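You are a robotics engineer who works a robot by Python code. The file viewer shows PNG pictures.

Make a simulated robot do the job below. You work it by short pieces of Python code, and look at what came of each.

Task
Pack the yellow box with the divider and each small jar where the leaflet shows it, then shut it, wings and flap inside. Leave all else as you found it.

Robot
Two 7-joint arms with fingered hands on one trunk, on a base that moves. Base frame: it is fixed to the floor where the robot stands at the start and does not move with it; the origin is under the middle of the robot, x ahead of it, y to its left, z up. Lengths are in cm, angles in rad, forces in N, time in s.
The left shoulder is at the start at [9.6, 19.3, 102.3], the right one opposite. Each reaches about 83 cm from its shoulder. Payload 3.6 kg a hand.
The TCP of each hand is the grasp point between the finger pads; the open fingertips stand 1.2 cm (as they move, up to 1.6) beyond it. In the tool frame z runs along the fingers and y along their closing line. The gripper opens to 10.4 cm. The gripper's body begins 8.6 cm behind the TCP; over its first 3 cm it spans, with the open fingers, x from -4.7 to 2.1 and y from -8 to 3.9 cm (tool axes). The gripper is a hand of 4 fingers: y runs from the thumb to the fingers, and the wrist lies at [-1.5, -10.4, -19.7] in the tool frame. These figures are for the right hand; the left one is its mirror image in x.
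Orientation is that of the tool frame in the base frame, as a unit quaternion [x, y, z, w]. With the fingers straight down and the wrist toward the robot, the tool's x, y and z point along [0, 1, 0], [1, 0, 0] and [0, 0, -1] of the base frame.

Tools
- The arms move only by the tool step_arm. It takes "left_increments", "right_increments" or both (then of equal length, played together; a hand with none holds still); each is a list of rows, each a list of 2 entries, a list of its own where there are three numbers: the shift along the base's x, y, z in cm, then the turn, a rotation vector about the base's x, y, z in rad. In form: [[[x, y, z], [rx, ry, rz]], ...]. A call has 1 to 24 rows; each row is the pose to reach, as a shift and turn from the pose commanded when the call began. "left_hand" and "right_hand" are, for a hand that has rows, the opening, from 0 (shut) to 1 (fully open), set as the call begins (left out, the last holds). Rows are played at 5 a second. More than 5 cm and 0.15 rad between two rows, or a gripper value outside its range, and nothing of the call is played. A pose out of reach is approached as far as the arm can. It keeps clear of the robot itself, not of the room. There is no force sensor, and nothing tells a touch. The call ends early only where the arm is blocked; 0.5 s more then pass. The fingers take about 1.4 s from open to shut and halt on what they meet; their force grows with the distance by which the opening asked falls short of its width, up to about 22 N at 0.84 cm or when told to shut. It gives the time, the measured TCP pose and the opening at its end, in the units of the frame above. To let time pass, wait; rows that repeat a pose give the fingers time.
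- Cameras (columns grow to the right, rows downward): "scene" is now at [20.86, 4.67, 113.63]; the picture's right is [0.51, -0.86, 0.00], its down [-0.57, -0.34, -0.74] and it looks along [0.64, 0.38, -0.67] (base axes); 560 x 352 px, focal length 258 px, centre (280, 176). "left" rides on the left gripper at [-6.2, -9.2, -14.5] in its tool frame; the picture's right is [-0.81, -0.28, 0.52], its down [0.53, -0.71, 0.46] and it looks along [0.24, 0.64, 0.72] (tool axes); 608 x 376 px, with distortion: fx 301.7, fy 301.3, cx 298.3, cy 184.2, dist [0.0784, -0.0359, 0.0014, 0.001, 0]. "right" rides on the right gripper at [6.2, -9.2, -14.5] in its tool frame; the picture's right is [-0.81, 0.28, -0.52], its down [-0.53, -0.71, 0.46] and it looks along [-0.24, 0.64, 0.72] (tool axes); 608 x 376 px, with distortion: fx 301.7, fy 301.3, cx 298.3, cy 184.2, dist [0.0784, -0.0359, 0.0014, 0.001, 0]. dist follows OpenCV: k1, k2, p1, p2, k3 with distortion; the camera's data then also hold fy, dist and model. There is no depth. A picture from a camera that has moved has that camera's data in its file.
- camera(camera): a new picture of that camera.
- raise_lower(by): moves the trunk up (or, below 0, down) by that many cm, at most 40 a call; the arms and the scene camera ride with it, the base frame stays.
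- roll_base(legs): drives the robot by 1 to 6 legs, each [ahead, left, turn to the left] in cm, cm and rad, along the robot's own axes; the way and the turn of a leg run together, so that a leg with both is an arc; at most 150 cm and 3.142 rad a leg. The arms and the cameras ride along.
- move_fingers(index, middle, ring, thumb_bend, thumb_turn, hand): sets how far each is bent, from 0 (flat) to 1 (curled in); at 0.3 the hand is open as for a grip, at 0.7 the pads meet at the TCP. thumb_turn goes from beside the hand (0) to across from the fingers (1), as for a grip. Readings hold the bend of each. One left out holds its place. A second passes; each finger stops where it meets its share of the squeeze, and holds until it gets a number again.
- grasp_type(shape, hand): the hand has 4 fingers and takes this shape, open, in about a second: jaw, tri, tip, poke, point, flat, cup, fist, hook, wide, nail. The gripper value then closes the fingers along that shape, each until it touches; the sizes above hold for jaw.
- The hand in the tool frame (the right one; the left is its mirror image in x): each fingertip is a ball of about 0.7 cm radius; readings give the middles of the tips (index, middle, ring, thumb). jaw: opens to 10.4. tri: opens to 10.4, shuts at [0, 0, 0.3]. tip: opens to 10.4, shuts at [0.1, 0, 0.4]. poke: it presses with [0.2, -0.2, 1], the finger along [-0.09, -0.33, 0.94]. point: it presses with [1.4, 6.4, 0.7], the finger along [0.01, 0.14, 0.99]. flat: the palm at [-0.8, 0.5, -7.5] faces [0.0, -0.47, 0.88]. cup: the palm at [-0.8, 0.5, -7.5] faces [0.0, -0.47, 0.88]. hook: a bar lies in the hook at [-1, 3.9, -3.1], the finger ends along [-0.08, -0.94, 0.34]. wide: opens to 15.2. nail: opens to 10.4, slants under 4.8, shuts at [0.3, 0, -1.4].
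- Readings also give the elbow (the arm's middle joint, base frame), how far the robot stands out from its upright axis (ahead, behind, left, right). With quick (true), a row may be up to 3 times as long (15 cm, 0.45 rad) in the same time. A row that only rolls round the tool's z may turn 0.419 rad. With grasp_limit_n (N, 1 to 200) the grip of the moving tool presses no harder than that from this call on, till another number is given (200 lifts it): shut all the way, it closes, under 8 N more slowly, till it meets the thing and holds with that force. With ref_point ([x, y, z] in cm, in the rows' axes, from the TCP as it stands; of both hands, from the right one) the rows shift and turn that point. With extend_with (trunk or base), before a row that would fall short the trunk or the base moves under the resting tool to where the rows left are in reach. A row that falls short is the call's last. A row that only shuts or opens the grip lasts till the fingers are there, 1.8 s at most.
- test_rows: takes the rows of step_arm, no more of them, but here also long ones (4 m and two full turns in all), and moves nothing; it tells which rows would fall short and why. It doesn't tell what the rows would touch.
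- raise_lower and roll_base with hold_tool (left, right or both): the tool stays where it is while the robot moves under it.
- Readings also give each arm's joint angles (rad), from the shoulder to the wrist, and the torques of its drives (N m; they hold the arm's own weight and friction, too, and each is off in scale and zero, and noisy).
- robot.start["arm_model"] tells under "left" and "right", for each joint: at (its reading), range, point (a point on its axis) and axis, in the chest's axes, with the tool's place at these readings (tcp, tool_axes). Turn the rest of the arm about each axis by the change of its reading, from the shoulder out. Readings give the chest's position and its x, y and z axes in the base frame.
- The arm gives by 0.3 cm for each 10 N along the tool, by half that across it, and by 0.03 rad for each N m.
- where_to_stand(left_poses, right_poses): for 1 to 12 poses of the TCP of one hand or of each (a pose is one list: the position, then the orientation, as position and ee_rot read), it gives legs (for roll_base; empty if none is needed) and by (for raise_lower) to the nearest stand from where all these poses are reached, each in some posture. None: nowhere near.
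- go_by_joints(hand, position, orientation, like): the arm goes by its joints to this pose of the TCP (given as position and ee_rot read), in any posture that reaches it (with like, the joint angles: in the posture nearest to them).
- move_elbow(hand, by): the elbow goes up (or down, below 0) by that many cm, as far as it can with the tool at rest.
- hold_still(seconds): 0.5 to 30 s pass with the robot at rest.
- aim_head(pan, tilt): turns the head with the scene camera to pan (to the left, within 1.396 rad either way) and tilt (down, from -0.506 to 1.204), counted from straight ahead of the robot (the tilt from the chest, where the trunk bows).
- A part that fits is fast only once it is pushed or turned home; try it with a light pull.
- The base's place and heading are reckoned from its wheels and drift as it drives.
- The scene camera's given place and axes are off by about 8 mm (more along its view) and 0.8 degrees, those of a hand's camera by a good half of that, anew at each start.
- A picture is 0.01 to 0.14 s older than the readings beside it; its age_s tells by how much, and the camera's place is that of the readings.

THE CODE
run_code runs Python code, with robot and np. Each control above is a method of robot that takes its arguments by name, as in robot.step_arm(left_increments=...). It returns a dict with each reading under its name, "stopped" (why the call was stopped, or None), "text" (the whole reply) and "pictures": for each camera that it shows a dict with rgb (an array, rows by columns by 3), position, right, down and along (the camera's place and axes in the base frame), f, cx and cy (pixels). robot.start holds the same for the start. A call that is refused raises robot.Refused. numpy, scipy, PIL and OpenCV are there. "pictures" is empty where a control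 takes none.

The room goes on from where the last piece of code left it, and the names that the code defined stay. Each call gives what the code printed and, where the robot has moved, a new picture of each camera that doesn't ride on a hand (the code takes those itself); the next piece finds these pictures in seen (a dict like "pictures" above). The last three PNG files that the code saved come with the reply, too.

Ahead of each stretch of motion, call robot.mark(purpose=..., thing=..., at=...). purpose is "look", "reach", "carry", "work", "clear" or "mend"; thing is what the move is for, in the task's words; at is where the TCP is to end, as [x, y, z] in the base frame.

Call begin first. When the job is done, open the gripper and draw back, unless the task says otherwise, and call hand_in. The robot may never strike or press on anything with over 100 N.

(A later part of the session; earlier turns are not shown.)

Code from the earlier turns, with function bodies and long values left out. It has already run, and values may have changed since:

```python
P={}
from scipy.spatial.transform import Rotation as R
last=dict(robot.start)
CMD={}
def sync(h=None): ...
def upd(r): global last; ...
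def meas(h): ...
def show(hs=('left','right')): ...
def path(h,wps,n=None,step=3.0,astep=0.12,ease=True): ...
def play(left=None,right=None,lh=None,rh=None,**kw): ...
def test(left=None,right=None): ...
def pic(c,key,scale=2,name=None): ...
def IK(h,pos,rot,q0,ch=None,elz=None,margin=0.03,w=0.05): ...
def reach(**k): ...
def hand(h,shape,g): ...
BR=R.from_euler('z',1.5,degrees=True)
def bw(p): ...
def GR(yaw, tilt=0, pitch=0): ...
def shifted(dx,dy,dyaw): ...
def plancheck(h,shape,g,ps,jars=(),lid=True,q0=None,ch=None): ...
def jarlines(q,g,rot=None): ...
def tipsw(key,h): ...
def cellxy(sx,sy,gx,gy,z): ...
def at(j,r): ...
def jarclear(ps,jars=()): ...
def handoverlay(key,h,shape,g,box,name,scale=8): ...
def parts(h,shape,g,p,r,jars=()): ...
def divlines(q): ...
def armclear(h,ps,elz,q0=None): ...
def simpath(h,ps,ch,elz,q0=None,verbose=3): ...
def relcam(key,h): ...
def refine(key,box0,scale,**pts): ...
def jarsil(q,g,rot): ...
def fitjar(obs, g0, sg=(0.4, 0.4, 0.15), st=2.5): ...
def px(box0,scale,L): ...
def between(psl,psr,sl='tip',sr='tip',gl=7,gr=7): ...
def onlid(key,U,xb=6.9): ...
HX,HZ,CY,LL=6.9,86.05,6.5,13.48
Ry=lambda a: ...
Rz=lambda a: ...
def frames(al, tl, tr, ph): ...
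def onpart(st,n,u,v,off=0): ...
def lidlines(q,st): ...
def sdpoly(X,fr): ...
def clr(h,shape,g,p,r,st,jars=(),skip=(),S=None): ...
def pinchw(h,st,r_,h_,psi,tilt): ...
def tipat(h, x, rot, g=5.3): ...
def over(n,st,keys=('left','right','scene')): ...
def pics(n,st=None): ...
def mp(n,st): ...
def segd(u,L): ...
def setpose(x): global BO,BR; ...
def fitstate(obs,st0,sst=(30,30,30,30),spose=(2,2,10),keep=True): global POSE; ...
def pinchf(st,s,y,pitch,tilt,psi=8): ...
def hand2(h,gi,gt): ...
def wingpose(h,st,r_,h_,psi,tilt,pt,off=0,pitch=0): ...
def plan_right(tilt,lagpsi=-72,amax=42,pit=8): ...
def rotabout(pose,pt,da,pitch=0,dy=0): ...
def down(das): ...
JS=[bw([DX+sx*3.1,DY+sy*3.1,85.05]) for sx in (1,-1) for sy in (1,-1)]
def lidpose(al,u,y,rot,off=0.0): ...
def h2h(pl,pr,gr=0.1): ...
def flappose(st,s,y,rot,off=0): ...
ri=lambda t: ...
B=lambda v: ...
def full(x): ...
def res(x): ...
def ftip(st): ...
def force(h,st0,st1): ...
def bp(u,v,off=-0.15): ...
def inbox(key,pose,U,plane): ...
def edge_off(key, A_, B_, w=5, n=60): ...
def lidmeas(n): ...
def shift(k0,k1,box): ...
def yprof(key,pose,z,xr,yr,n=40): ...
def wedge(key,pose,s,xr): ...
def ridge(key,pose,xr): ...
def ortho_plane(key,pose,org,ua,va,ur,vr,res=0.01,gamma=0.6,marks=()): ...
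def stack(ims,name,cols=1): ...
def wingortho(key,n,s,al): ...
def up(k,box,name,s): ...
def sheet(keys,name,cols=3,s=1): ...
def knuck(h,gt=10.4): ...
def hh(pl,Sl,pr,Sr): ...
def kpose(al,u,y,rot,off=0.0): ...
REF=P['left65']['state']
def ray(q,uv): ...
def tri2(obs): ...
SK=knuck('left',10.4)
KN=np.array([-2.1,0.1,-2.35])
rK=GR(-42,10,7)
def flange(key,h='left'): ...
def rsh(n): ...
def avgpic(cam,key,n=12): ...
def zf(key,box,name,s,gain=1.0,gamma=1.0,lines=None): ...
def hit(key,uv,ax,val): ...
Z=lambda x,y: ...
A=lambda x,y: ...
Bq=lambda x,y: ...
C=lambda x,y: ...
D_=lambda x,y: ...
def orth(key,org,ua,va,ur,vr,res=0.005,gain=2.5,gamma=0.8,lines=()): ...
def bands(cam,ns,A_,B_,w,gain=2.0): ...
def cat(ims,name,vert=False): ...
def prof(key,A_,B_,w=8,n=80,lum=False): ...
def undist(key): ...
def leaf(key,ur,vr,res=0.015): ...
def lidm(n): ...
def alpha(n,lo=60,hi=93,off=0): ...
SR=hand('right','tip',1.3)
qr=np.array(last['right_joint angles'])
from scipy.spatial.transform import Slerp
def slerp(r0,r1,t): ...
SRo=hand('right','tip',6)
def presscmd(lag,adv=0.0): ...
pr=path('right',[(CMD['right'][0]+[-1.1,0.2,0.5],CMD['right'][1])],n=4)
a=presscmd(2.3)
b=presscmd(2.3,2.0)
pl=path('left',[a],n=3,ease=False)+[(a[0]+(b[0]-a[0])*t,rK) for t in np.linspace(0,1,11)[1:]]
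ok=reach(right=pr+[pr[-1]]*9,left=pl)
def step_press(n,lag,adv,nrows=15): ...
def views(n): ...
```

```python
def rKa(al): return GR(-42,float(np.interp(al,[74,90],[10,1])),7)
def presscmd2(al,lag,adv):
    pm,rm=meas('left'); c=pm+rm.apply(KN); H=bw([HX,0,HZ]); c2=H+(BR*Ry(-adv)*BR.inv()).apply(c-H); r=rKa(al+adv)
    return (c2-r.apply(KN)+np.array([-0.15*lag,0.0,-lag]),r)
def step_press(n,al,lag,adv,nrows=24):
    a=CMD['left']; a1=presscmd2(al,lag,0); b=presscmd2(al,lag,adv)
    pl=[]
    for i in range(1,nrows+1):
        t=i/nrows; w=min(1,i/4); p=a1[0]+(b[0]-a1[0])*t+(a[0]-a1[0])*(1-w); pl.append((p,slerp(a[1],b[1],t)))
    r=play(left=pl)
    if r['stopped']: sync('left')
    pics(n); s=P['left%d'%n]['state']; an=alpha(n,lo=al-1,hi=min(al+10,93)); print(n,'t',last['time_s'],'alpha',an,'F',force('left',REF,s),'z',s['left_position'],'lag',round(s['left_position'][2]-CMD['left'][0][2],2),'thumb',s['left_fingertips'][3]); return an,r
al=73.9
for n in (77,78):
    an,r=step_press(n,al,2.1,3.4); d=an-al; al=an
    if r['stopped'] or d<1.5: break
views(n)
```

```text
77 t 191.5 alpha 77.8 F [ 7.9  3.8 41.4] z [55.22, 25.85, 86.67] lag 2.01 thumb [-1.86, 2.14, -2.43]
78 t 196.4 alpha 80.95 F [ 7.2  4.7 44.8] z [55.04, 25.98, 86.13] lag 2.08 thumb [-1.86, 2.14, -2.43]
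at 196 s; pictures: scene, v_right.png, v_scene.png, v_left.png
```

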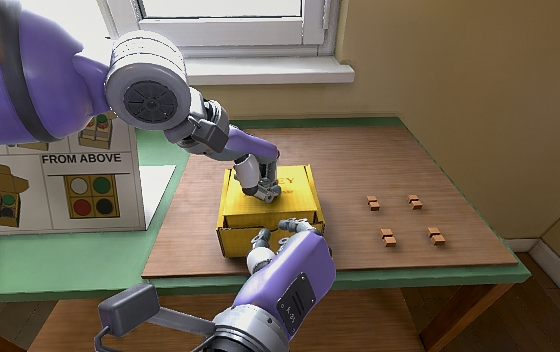

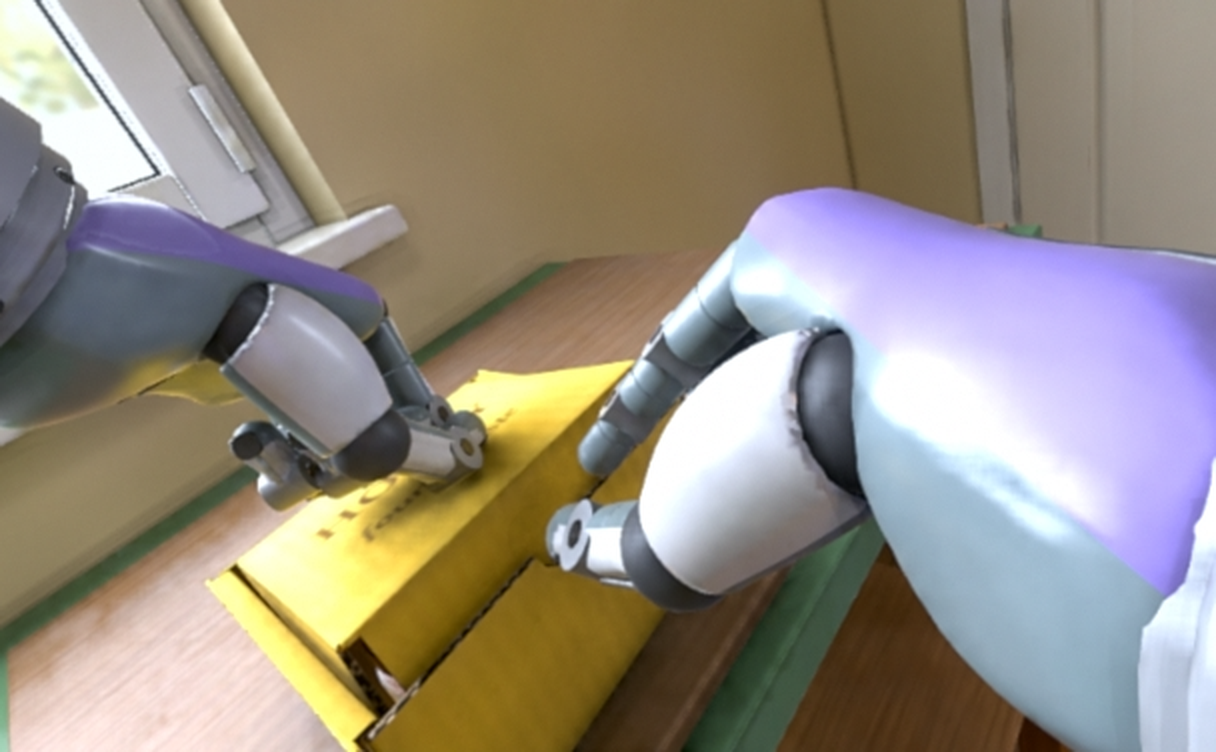

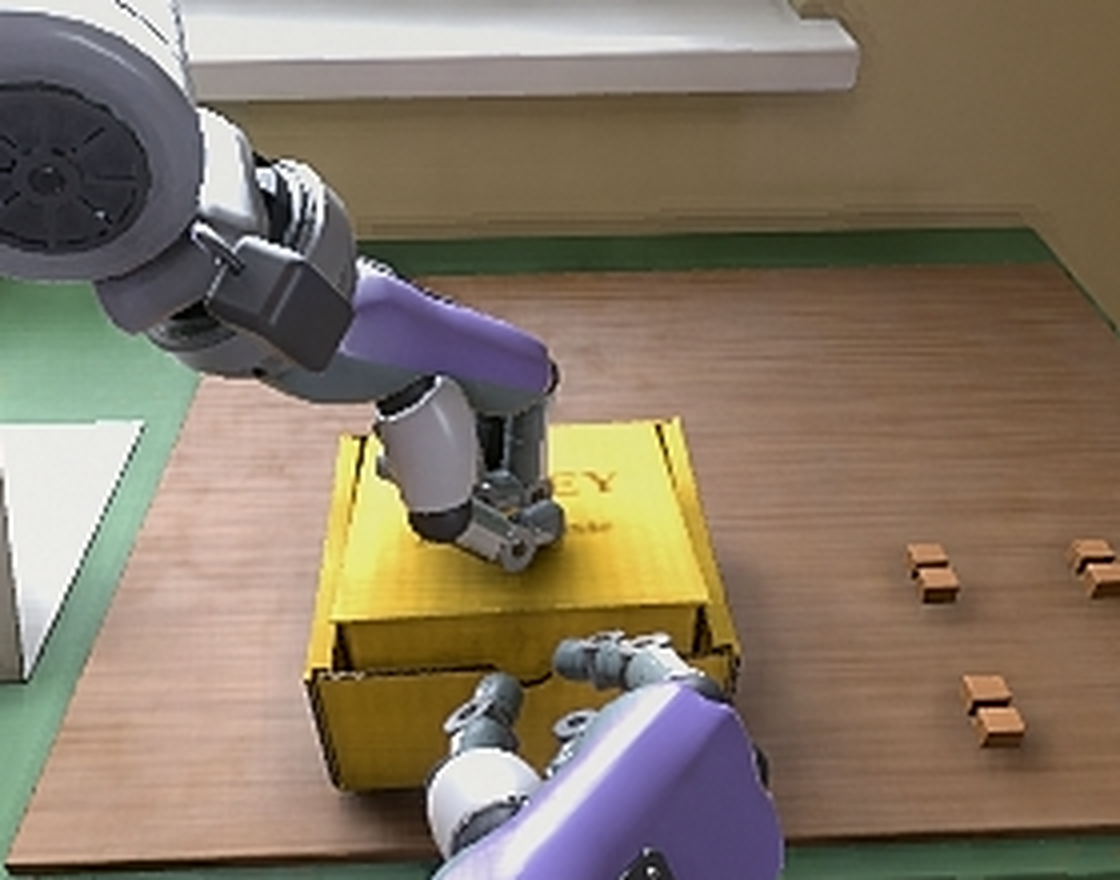

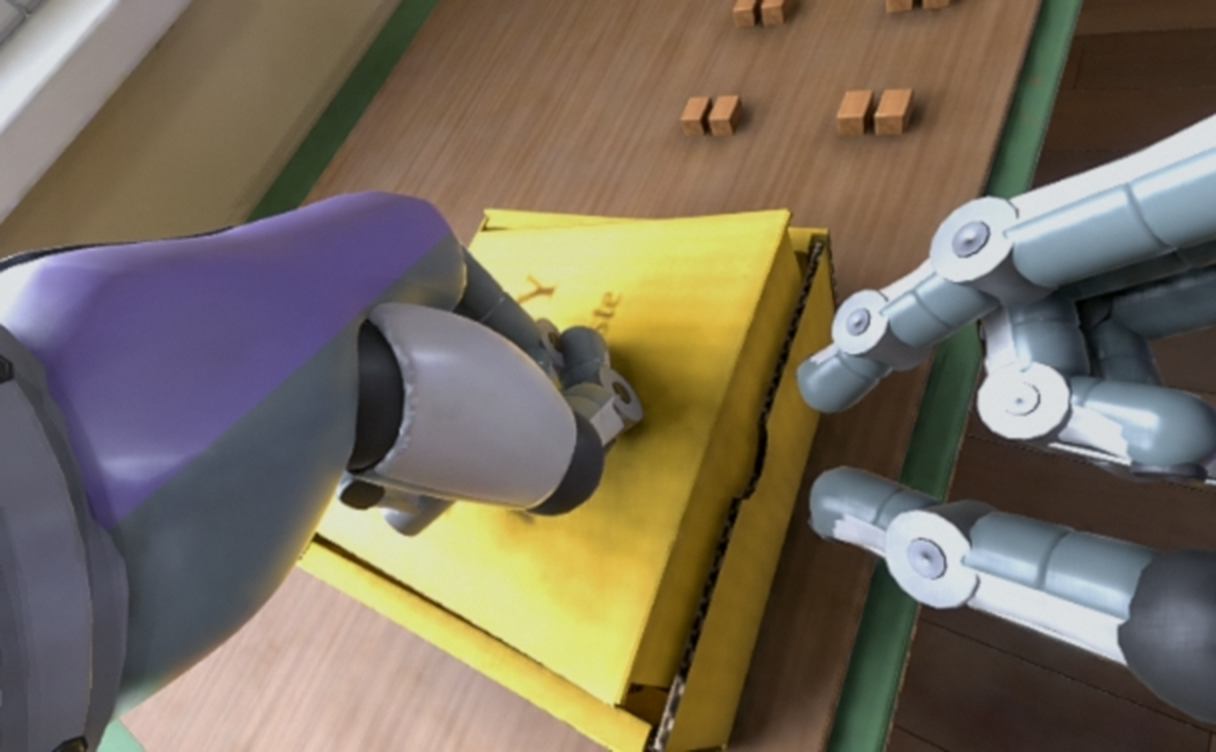

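```python
pe=presscmd2(al,0,9.5); print('end',pe[0].round(2),hh(pe,SK,meas('right'),SR))
if hh(pe,SK,meas('right'),SR)[0]>1.0:
    for n in (79,80):
        an,r=step_press(n,al,2.1,3.0); d=an-al; al=an
        if r['stopped'] or d<1.2: break
    views(n)
```

```text
end [54.89 26.2  84.55] (3.2, 41, 34)
79 t 201.4 alpha 83.65 F [ 8.   1.9 43.3] z [55.01, 26.07, 85.65] lag 2.08 thumb [-1.98, 2.23, -2.55]
80 t 206.6 alpha 86.15 F [ 8.2 -2.3 44.1] z [55.07, 25.98, 85.23] lag 2.15 thumb [-1.98, 2.23, -2.55]
at 207 s; pictures: scene, v_right.png, v_scene.png, v_left.png
```

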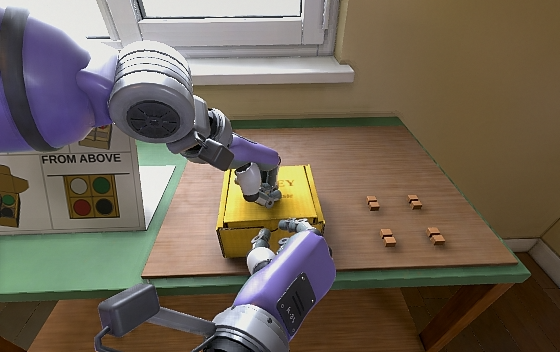

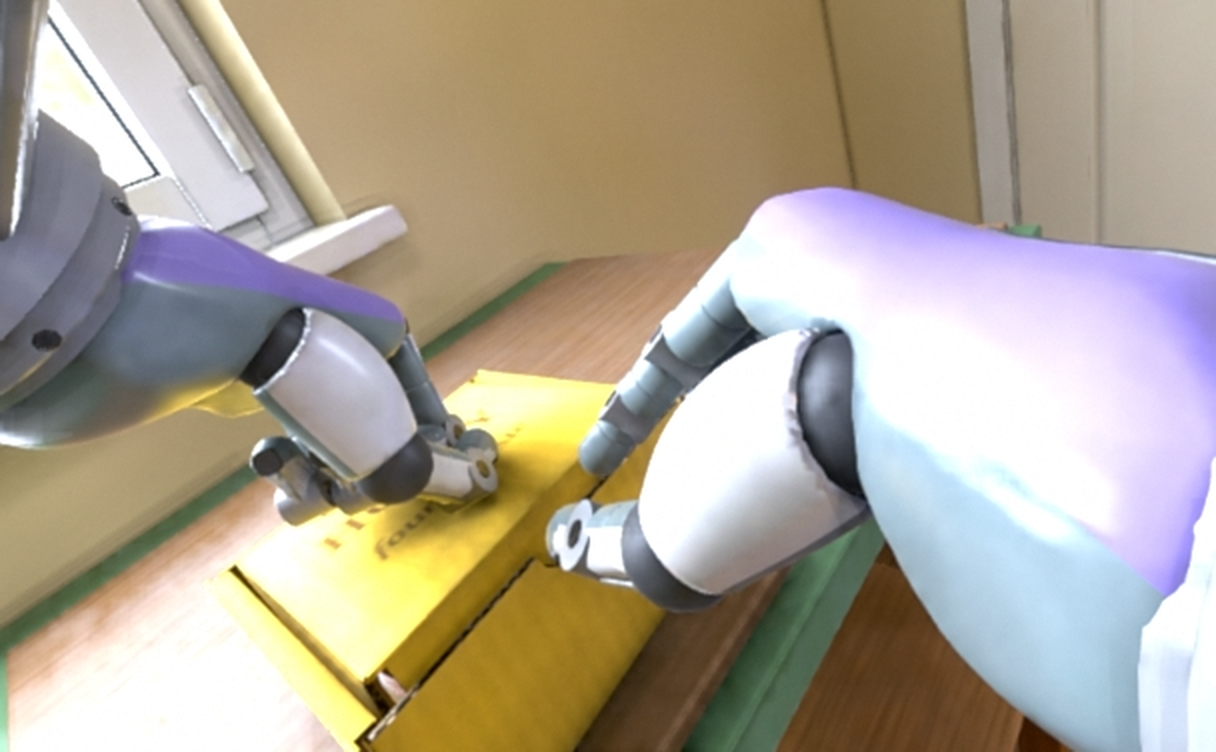

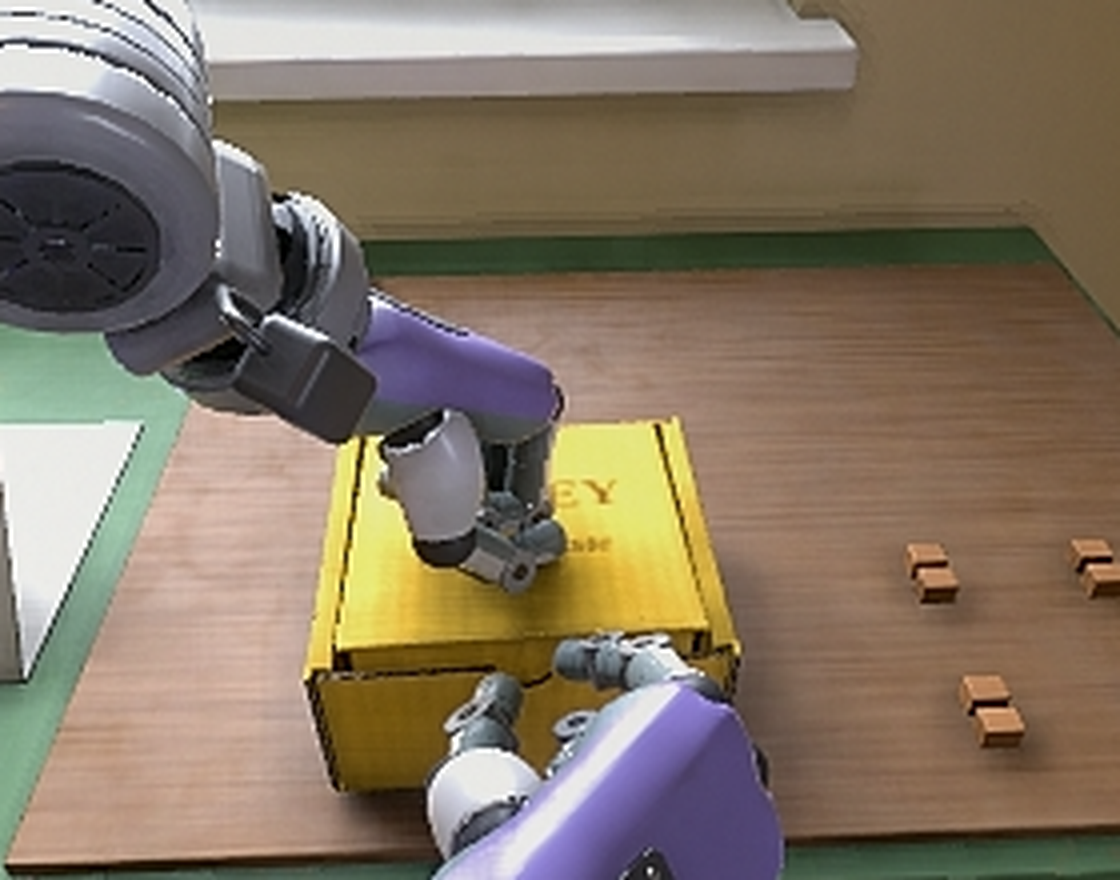

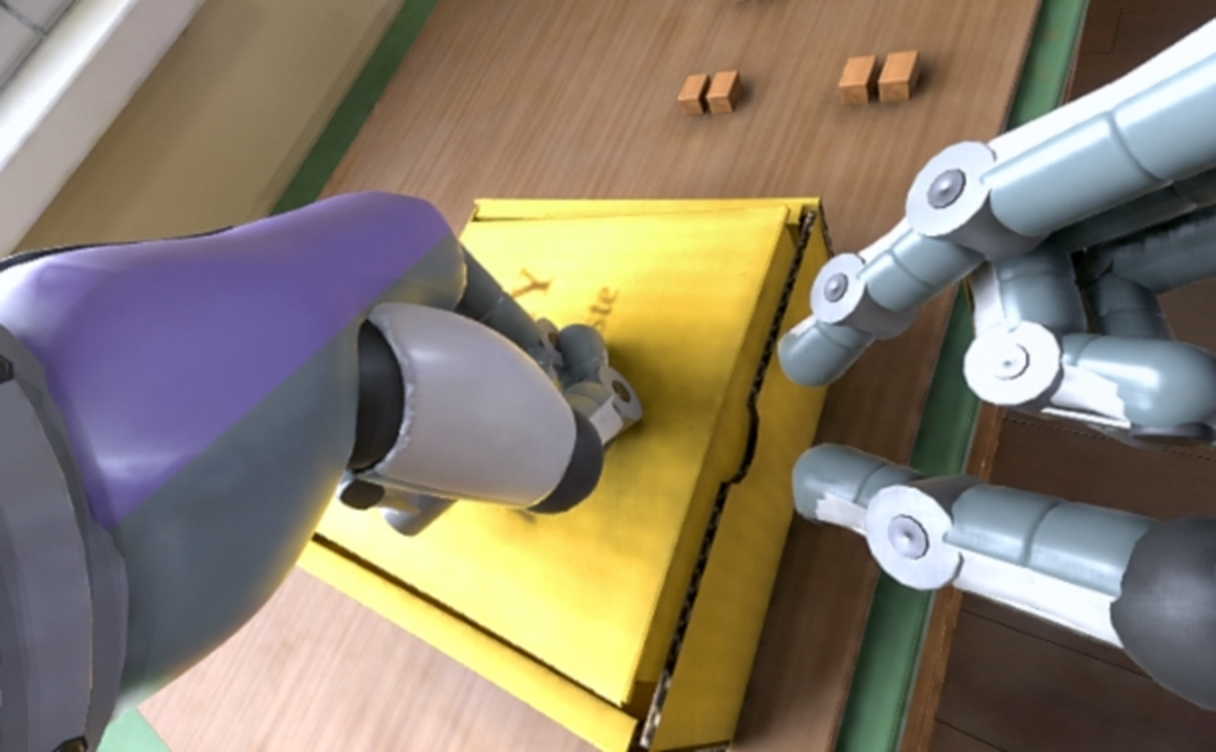

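```python
for n in (81,82):
    an,r=step_press(n,al,2.1,2.2); d=an-al; al=an
    if r['stopped'] or d<0.8 or al>89.8: break
views(n)
```

```text
STOPPED stopped in row 20 (left hand): the arm was blocked; the commanded pose is now the measured one
time_s: 210.9
left_position: [55.48, 25.63, 85.89]
left_ee_rot: [0.912, 0.408, -0.037, -0.011]
left_finger_gap: 9.58
left_shape: fist
left_bend: [1.0, 1.0, 1.0, 0.8, 0.86]
left_fingertips: [[-0.66, -0.42, -5.78], [0.94, -0.73, -5.77], [2.44, -0.95, -6.32], [-1.89, 1.2, -1.5]]
left_joint angles: [-0.466, 2.48, 1.136, 2.026, 1.499, -0.777, 0.724]
left_joint torques: [5.87, 3.73, 0.8, 2.51, 0.47, -1.84, -0.11]
left_elbow: [38.83, 59.33, 112.89]
right_position: [48.35, 23.2, 88.13]
right_ee_rot: [0.839, 0.213, 0.5, -0.003]
right_finger_gap: 1.23
right_shape: tip
right_bend: [0.64, 0.93, 0.95, 0.65, 1.0]
right_fingertips: [[0.18, 1.37, 0.4], [-0.86, -0.43, -4.76], [-2.48, -0.68, -5.45], [-0.02, -1.41, 0.29]]
right_joint angles: [0.97, -0.056, -1.18, 2.361, -1.222, -2.019, 1.744]
right_joint torques: [5.65, -4.91, 1.61, 3.29, -0.64, 0.69, 0.07]
right_elbow: [26.0, 8.45, 73.5]
left joints allow a turn about the tool's z of: [1.047, -0.524]
trunk travel left (down, up): [-25.1, 28.5]
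robot x, y, heading: [5.38, 23.36, -0.001]
stands out: [56.5, 29.2, 43.4, 26.0]
chest position: [13.14, 23.16, 103.51]
chest axes: [[0.802, -0.0013, -0.5973], [0.0018, 1.0, 0.0003], [0.5973, -0.0013, 0.802]]
head pan, tilt: [0.002, 0.702]
stopped in row 20 (left hand): the arm was blocked; the commanded pose is now the measured one
81 t 210.9 alpha 88.15 F [ 7.  -5.6 14.4] z [55.48, 25.63, 85.89] lag 0.0 thumb [-1.89, 1.2, -1.5]
at 211 s; pictures: scene, v_right.png, v_scene.png, v_left.png
```

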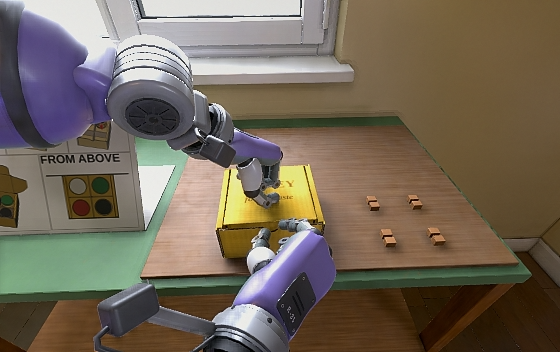

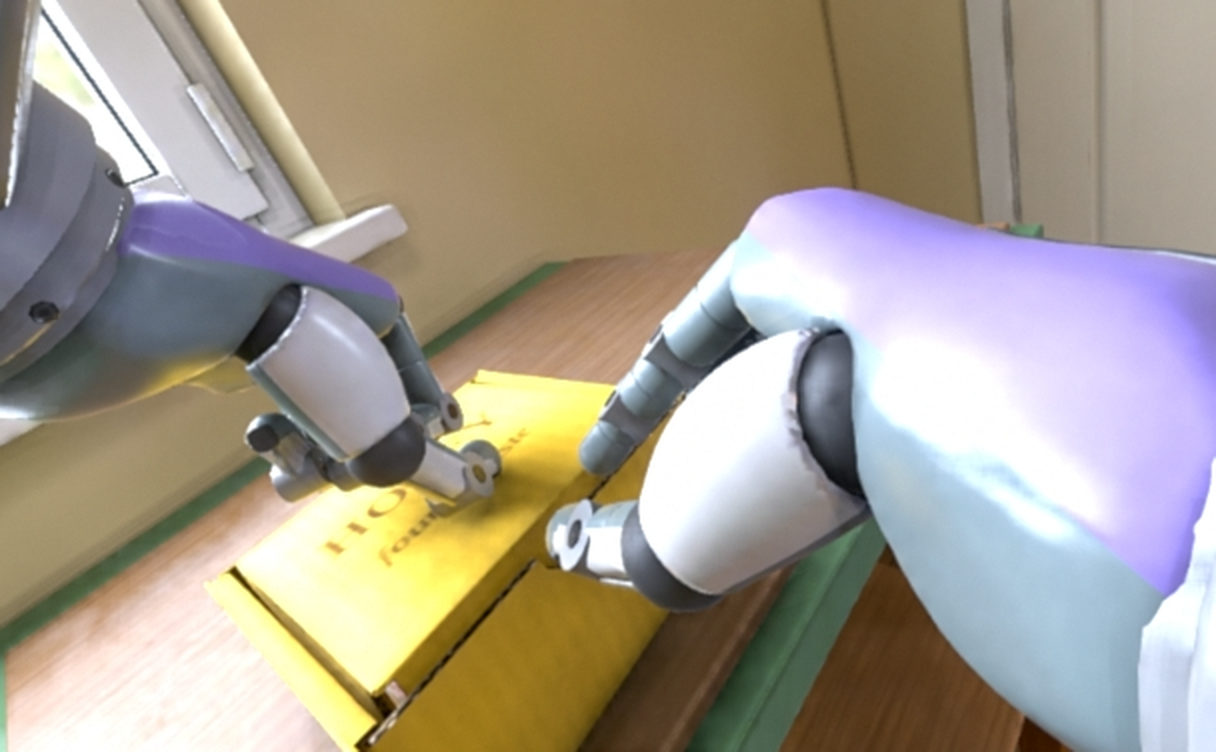

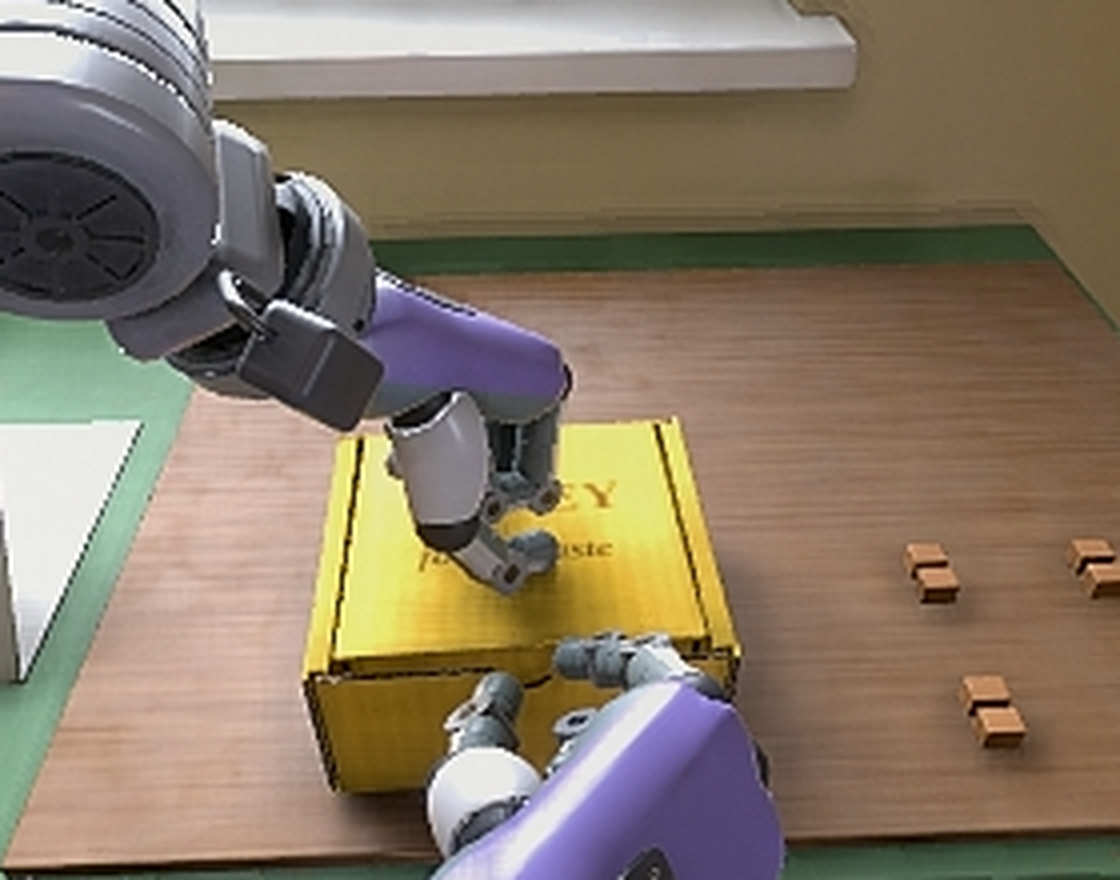

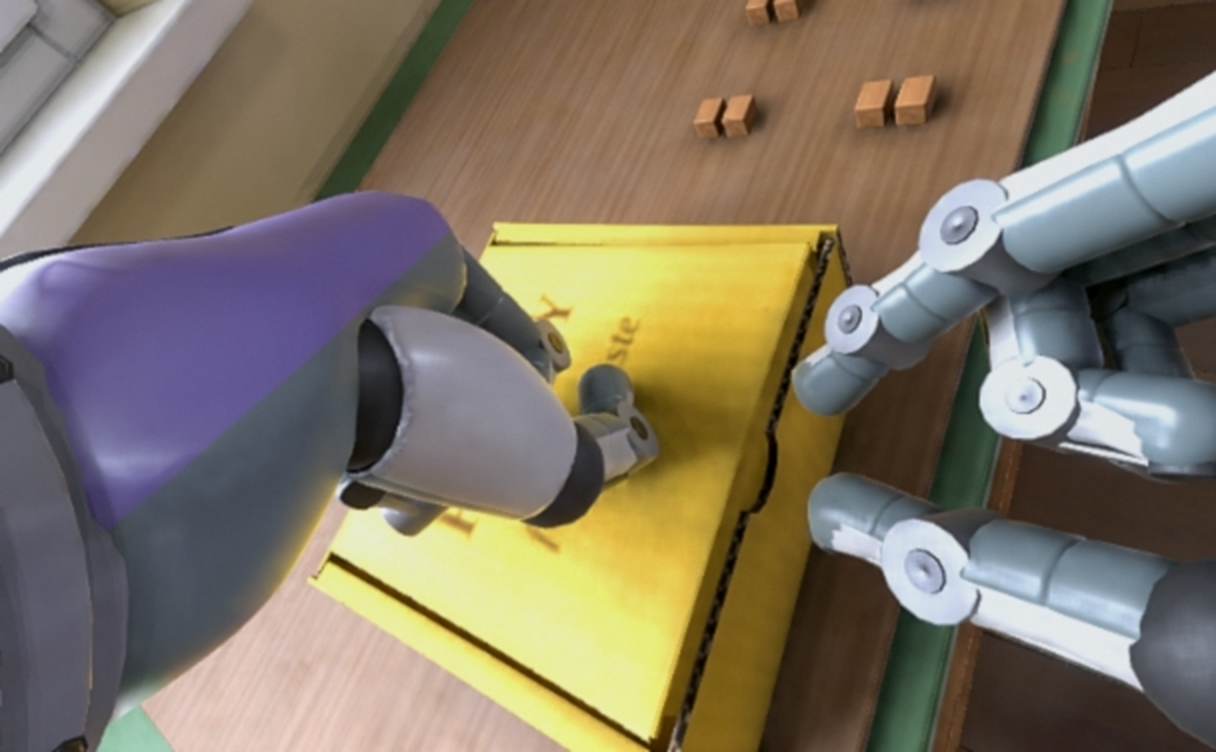

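```python
tgt=(np.array([54.75,26.0,82.8]),rKa(88))
pl=path('left',[tgt],n=7)
r=play(left=pl)
if r['stopped']: sync('left')
else: upd(robot.hold_still(seconds=4.5))
pics(82); s=P['left82']['state']; al=alpha(82,lo=86,hi=93); print(al,force('left',REF,s),s['left_position'],s['left_fingertips'][3]); views(82)
```

```text
STOPPED stopped in row 6 (left hand): the arm was blocked; the commanded pose is now the measured one
time_s: 212.6
left_position: [55.31, 25.93, 85.64]
left_ee_rot: [0.913, 0.407, -0.036, -0.013]
left_finger_gap: 9.58
left_shape: fist
left_bend: [1.0, 1.0, 1.0, 0.82, 0.85]
left_fingertips: [[-0.66, -0.42, -5.78], [0.94, -0.73, -5.77], [2.44, -0.95, -6.32], [-2.03, 1.55, -1.7]]
left_joint angles: [-0.518, 2.456, 1.192, 2.035, 1.473, -0.819, 0.714]
left_joint torques: [7.11, 5.01, 2.96, 1.34, 0.17, -0.47, 0.09]
left_elbow: [39.27, 60.13, 111.48]
right_position: [48.32, 23.25, 88.14]
right_ee_rot: [0.839, 0.213, 0.5, -0.002]
right_finger_gap: 1.23
right_shape: tip
right_bend: [0.64, 0.93, 0.95, 0.65, 1.0]
right_fingertips: [[0.18, 1.37, 0.4], [-0.86, -0.43, -4.76], [-2.48, -0.68, -5.45], [-0.02, -1.41, 0.29]]
right_joint angles: [0.97, -0.056, -1.18, 2.361, -1.22, -2.019, 1.744]
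right_joint torques: [5.49, -5.29, 1.46, 3.18, -0.63, 0.72, 0.06]
right_elbow: [26.0, 8.45, 73.5]
left joints allow a turn about the tool's z of: [1.047, -0.524]
trunk travel left (down, up): [-25.1, 28.5]
robot x, y, heading: [5.39, 23.35, -0.001]
stands out: [56.3, 29.2, 44.0, 26.0]
chest position: [13.02, 23.18, 103.45]
chest axes: [[0.8024, -0.0018, -0.5968], [0.0019, 1.0, -0.0004], [0.5968, -0.0008, 0.8024]]
head pan, tilt: [0.002, 0.702]
stopped in row 6 (left hand): the arm was blocked; the commanded pose is now the measured one
88.4 [ 3.2  1.1 13.1] [55.31, 25.93, 85.64] [-2.03, 1.55, -1.7]
at 213 s; pictures: scene, v_right.png, v_scene.png, v_left.png
```

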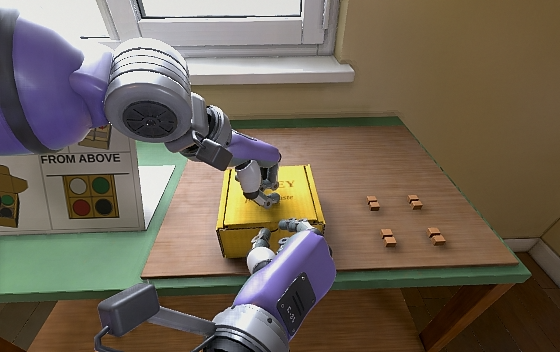

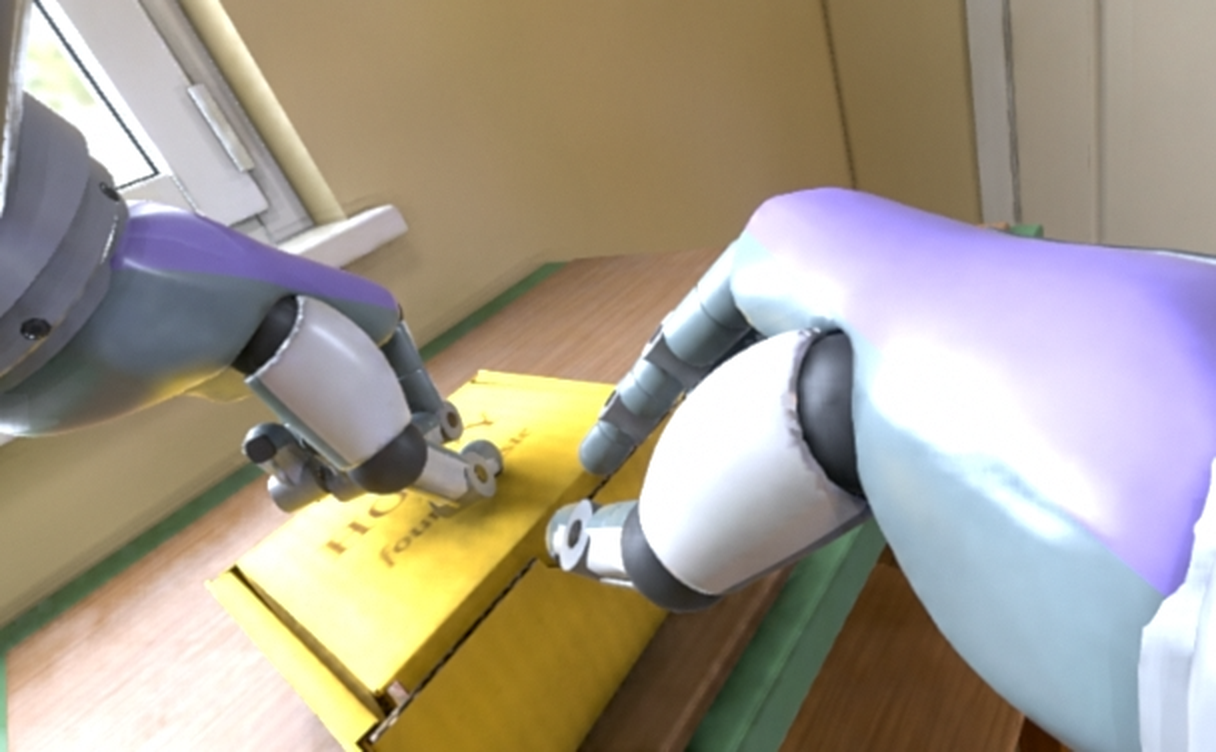

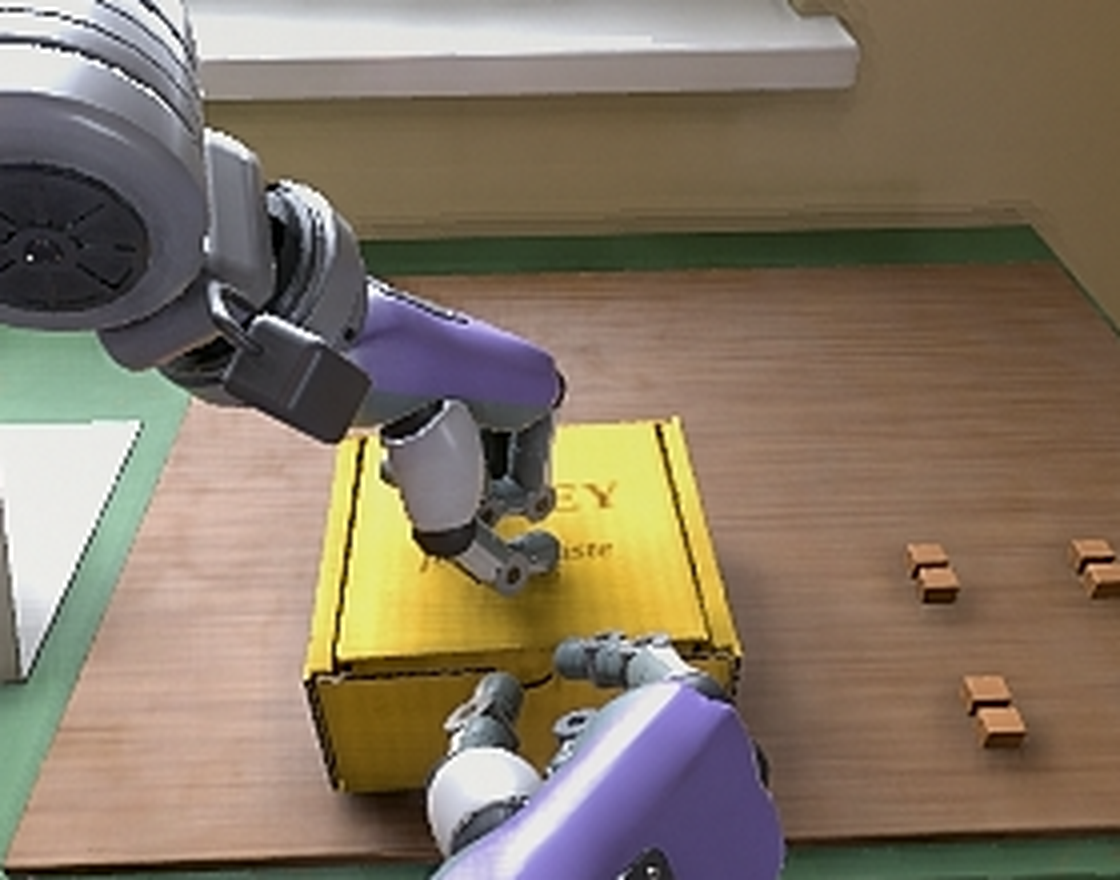

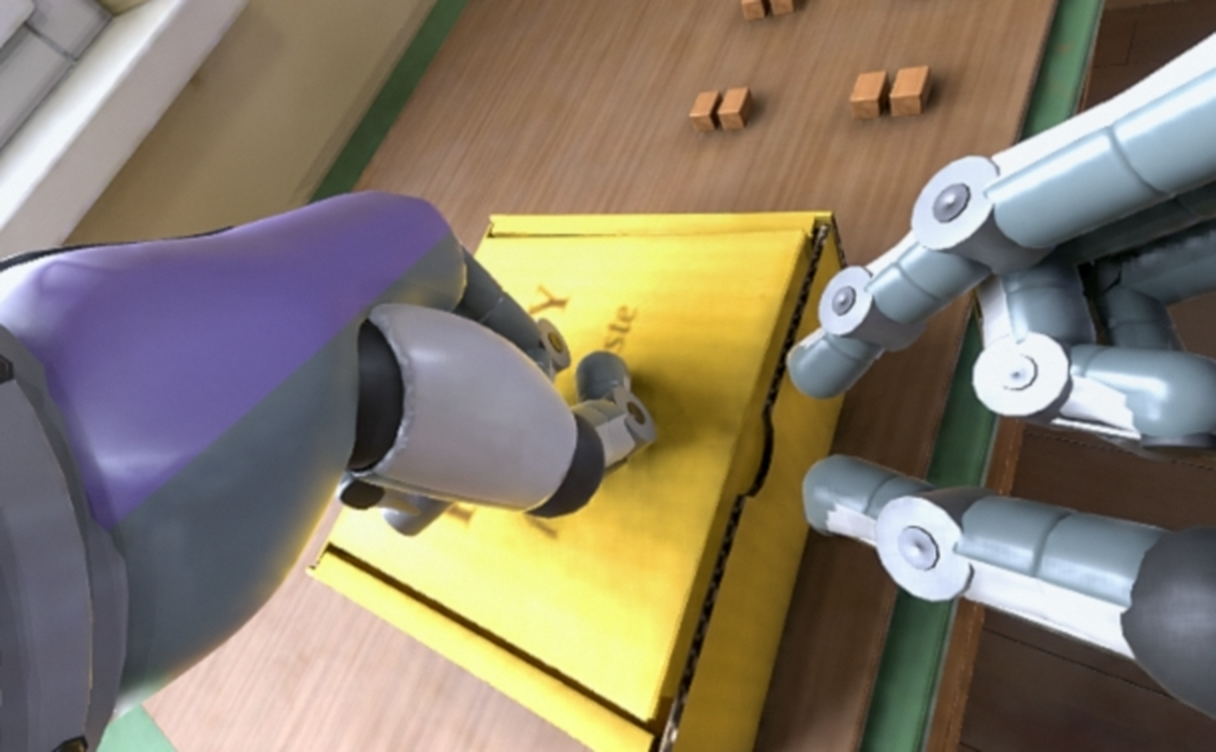

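```python
pl=path('left',[(np.array([55.0,26.0,83.65]),rKa(88))],n=6); pl+= [pl[-1]]*2
r=play(left=pl); show(['left'])
if not r['stopped']:
    z=meas('left')[0][2]; zt=max(z-1.85,82.9)
    r=play(left=path('left',[(np.array([54.9,26.0,zt]),rKa(88))],n=3,ease=False))
if r['stopped']: sync('left')
else: upd(robot.hold_still(seconds=6))
pics(83); s=P['left83']['state']; al=alpha(83,lo=86,hi=93); print(al,force('left',REF,s),s['left_position'],CMD['left'][0],s['left_fingertips'][3]); views(83)
```

```text
t 214.7 stopped None
left [54.95 25.98 85.05] rpy [ -2.69   5.57 -42.5 ] cmd [55.   26.   83.65] gap 9.58 fist elbow [39.57, 59.52, 111.98] 
   q [-0.52, 2.489, 1.18, 2.007, 1.511, -0.843, 0.684] tips [[-0.66, -0.42, -5.78], [0.94, -0.73, -5.77], [2.44, -0.95, -6.32], [-1.93, 2.03, -2.5]]
STOPPED stopped in row 3 (left hand): the arm was blocked; the commanded pose is now the measured one
time_s: 215.8
left_position: [55.39, 25.79, 85.48]
left_ee_rot: [0.914, 0.403, -0.041, -0.017]
left_finger_gap: 9.58
left_shape: fist
left_bend: [1.0, 1.0, 1.0, 0.83, 0.84]
left_fingertips: [[-0.66, -0.42, -5.78], [0.94, -0.73, -5.77], [2.44, -0.95, -6.32], [-2.0, 1.84, -1.78]]
left_joint angles: [-0.513, 2.468, 1.18, 2.019, 1.501, -0.813, 0.691]
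left_joint torques: [7.06, 4.36, 2.75, 0.76, -0.02, -0.67, 0.09]
left_elbow: [39.3, 59.59, 111.89]
right_position: [48.44, 23.29, 88.0]
right_ee_rot: [0.84, 0.213, 0.499, -0.002]
right_finger_gap: 1.23
right_shape: tip
right_bend: [0.64, 0.93, 0.95, 0.65, 1.0]
right_fingertips: [[0.18, 1.37, 0.4], [-0.86, -0.43, -4.76], [-2.48, -0.68, -5.45], [-0.02, -1.41, 0.29]]
right_joint angles: [0.969, -0.054, -1.18, 2.36, -1.22, -2.018, 1.747]
right_joint torques: [5.89, -5.07, 1.59, 3.44, -0.67, 0.66, 0.01]
right_elbow: [25.9, 8.34, 73.11]
left joints allow a turn about the tool's z of: [1.047, -0.524]
trunk travel left (down, up): [-25.1, 28.5]
robot x, y, heading: [5.4, 23.35, -0.001]
stands out: [56.5, 29.2, 43.7, 26.0]
chest position: [13.04, 23.2, 103.44]
chest axes: [[0.8023, -0.0021, -0.5969], [0.0022, 1.0, -0.0005], [0.5969, -0.0009, 0.8023]]
head pan, tilt: [0.002, 0.702]
stopped in row 3 (left hand): the arm was blocked; the commanded pose is now the measured one
89.1 [ 2.1 -0.2 13.4] [55.39, 25.79, 85.48] [55.39 25.79 85.48] [-2.0, 1.84, -1.78]
at 216 s; pictures: scene, v_right.png, v_scene.png, v_left.png
```

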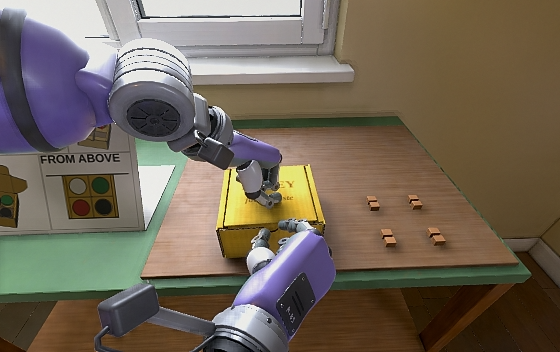

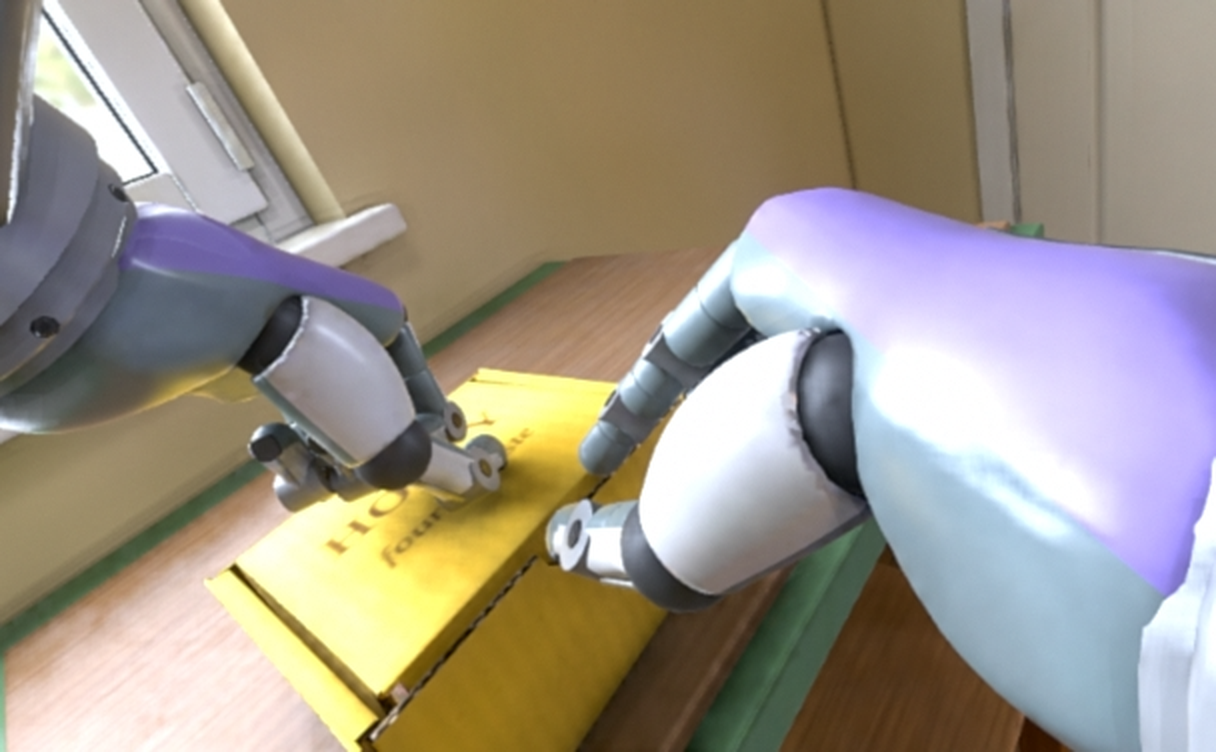

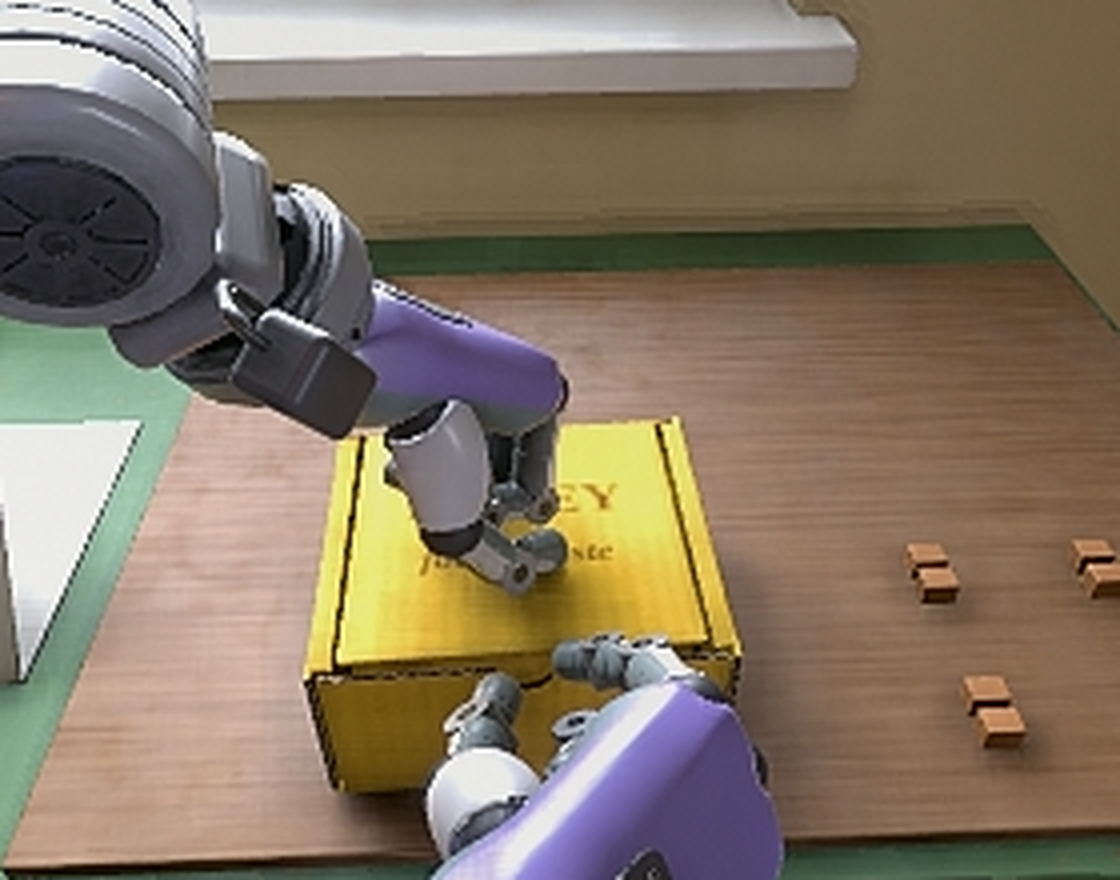

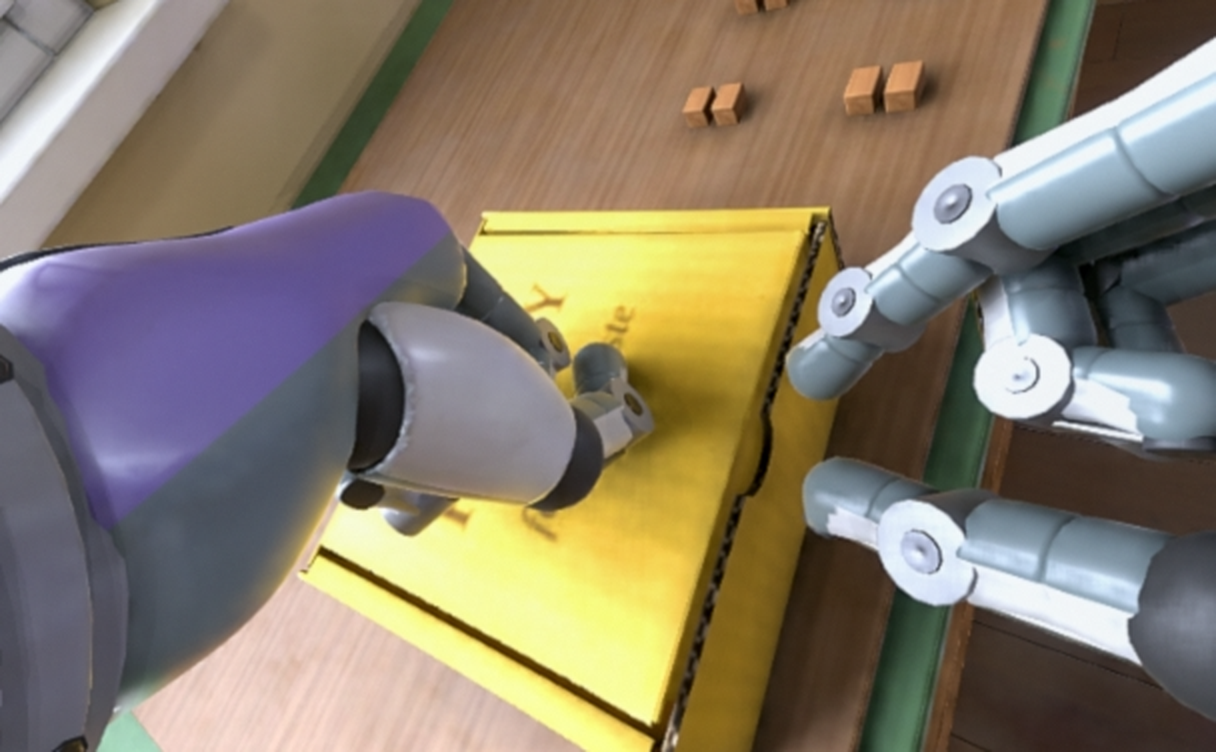

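```python
pl=path('left',[(np.array([55.0,26.0,83.6]),rKa(88))],n=6)
r=play(left=pl)
if r['stopped']: sync('left')
else: upd(robot.hold_still(seconds=4))
pics(84); s=P['left84']['state']; al=alpha(84,lo=86,hi=93); print(al,force('left',REF,s),s['left_position'],CMD['left'][0],s['left_fingertips'][3]); views(84)
```

```text
90.8 [ 1.8  3.  37.5] [55.1, 25.85, 84.79] [55.  26.  83.6] [-1.9, 1.88, -2.32]
at 221 s; pictures: scene, v_right.png, v_scene.png, v_left.png
```

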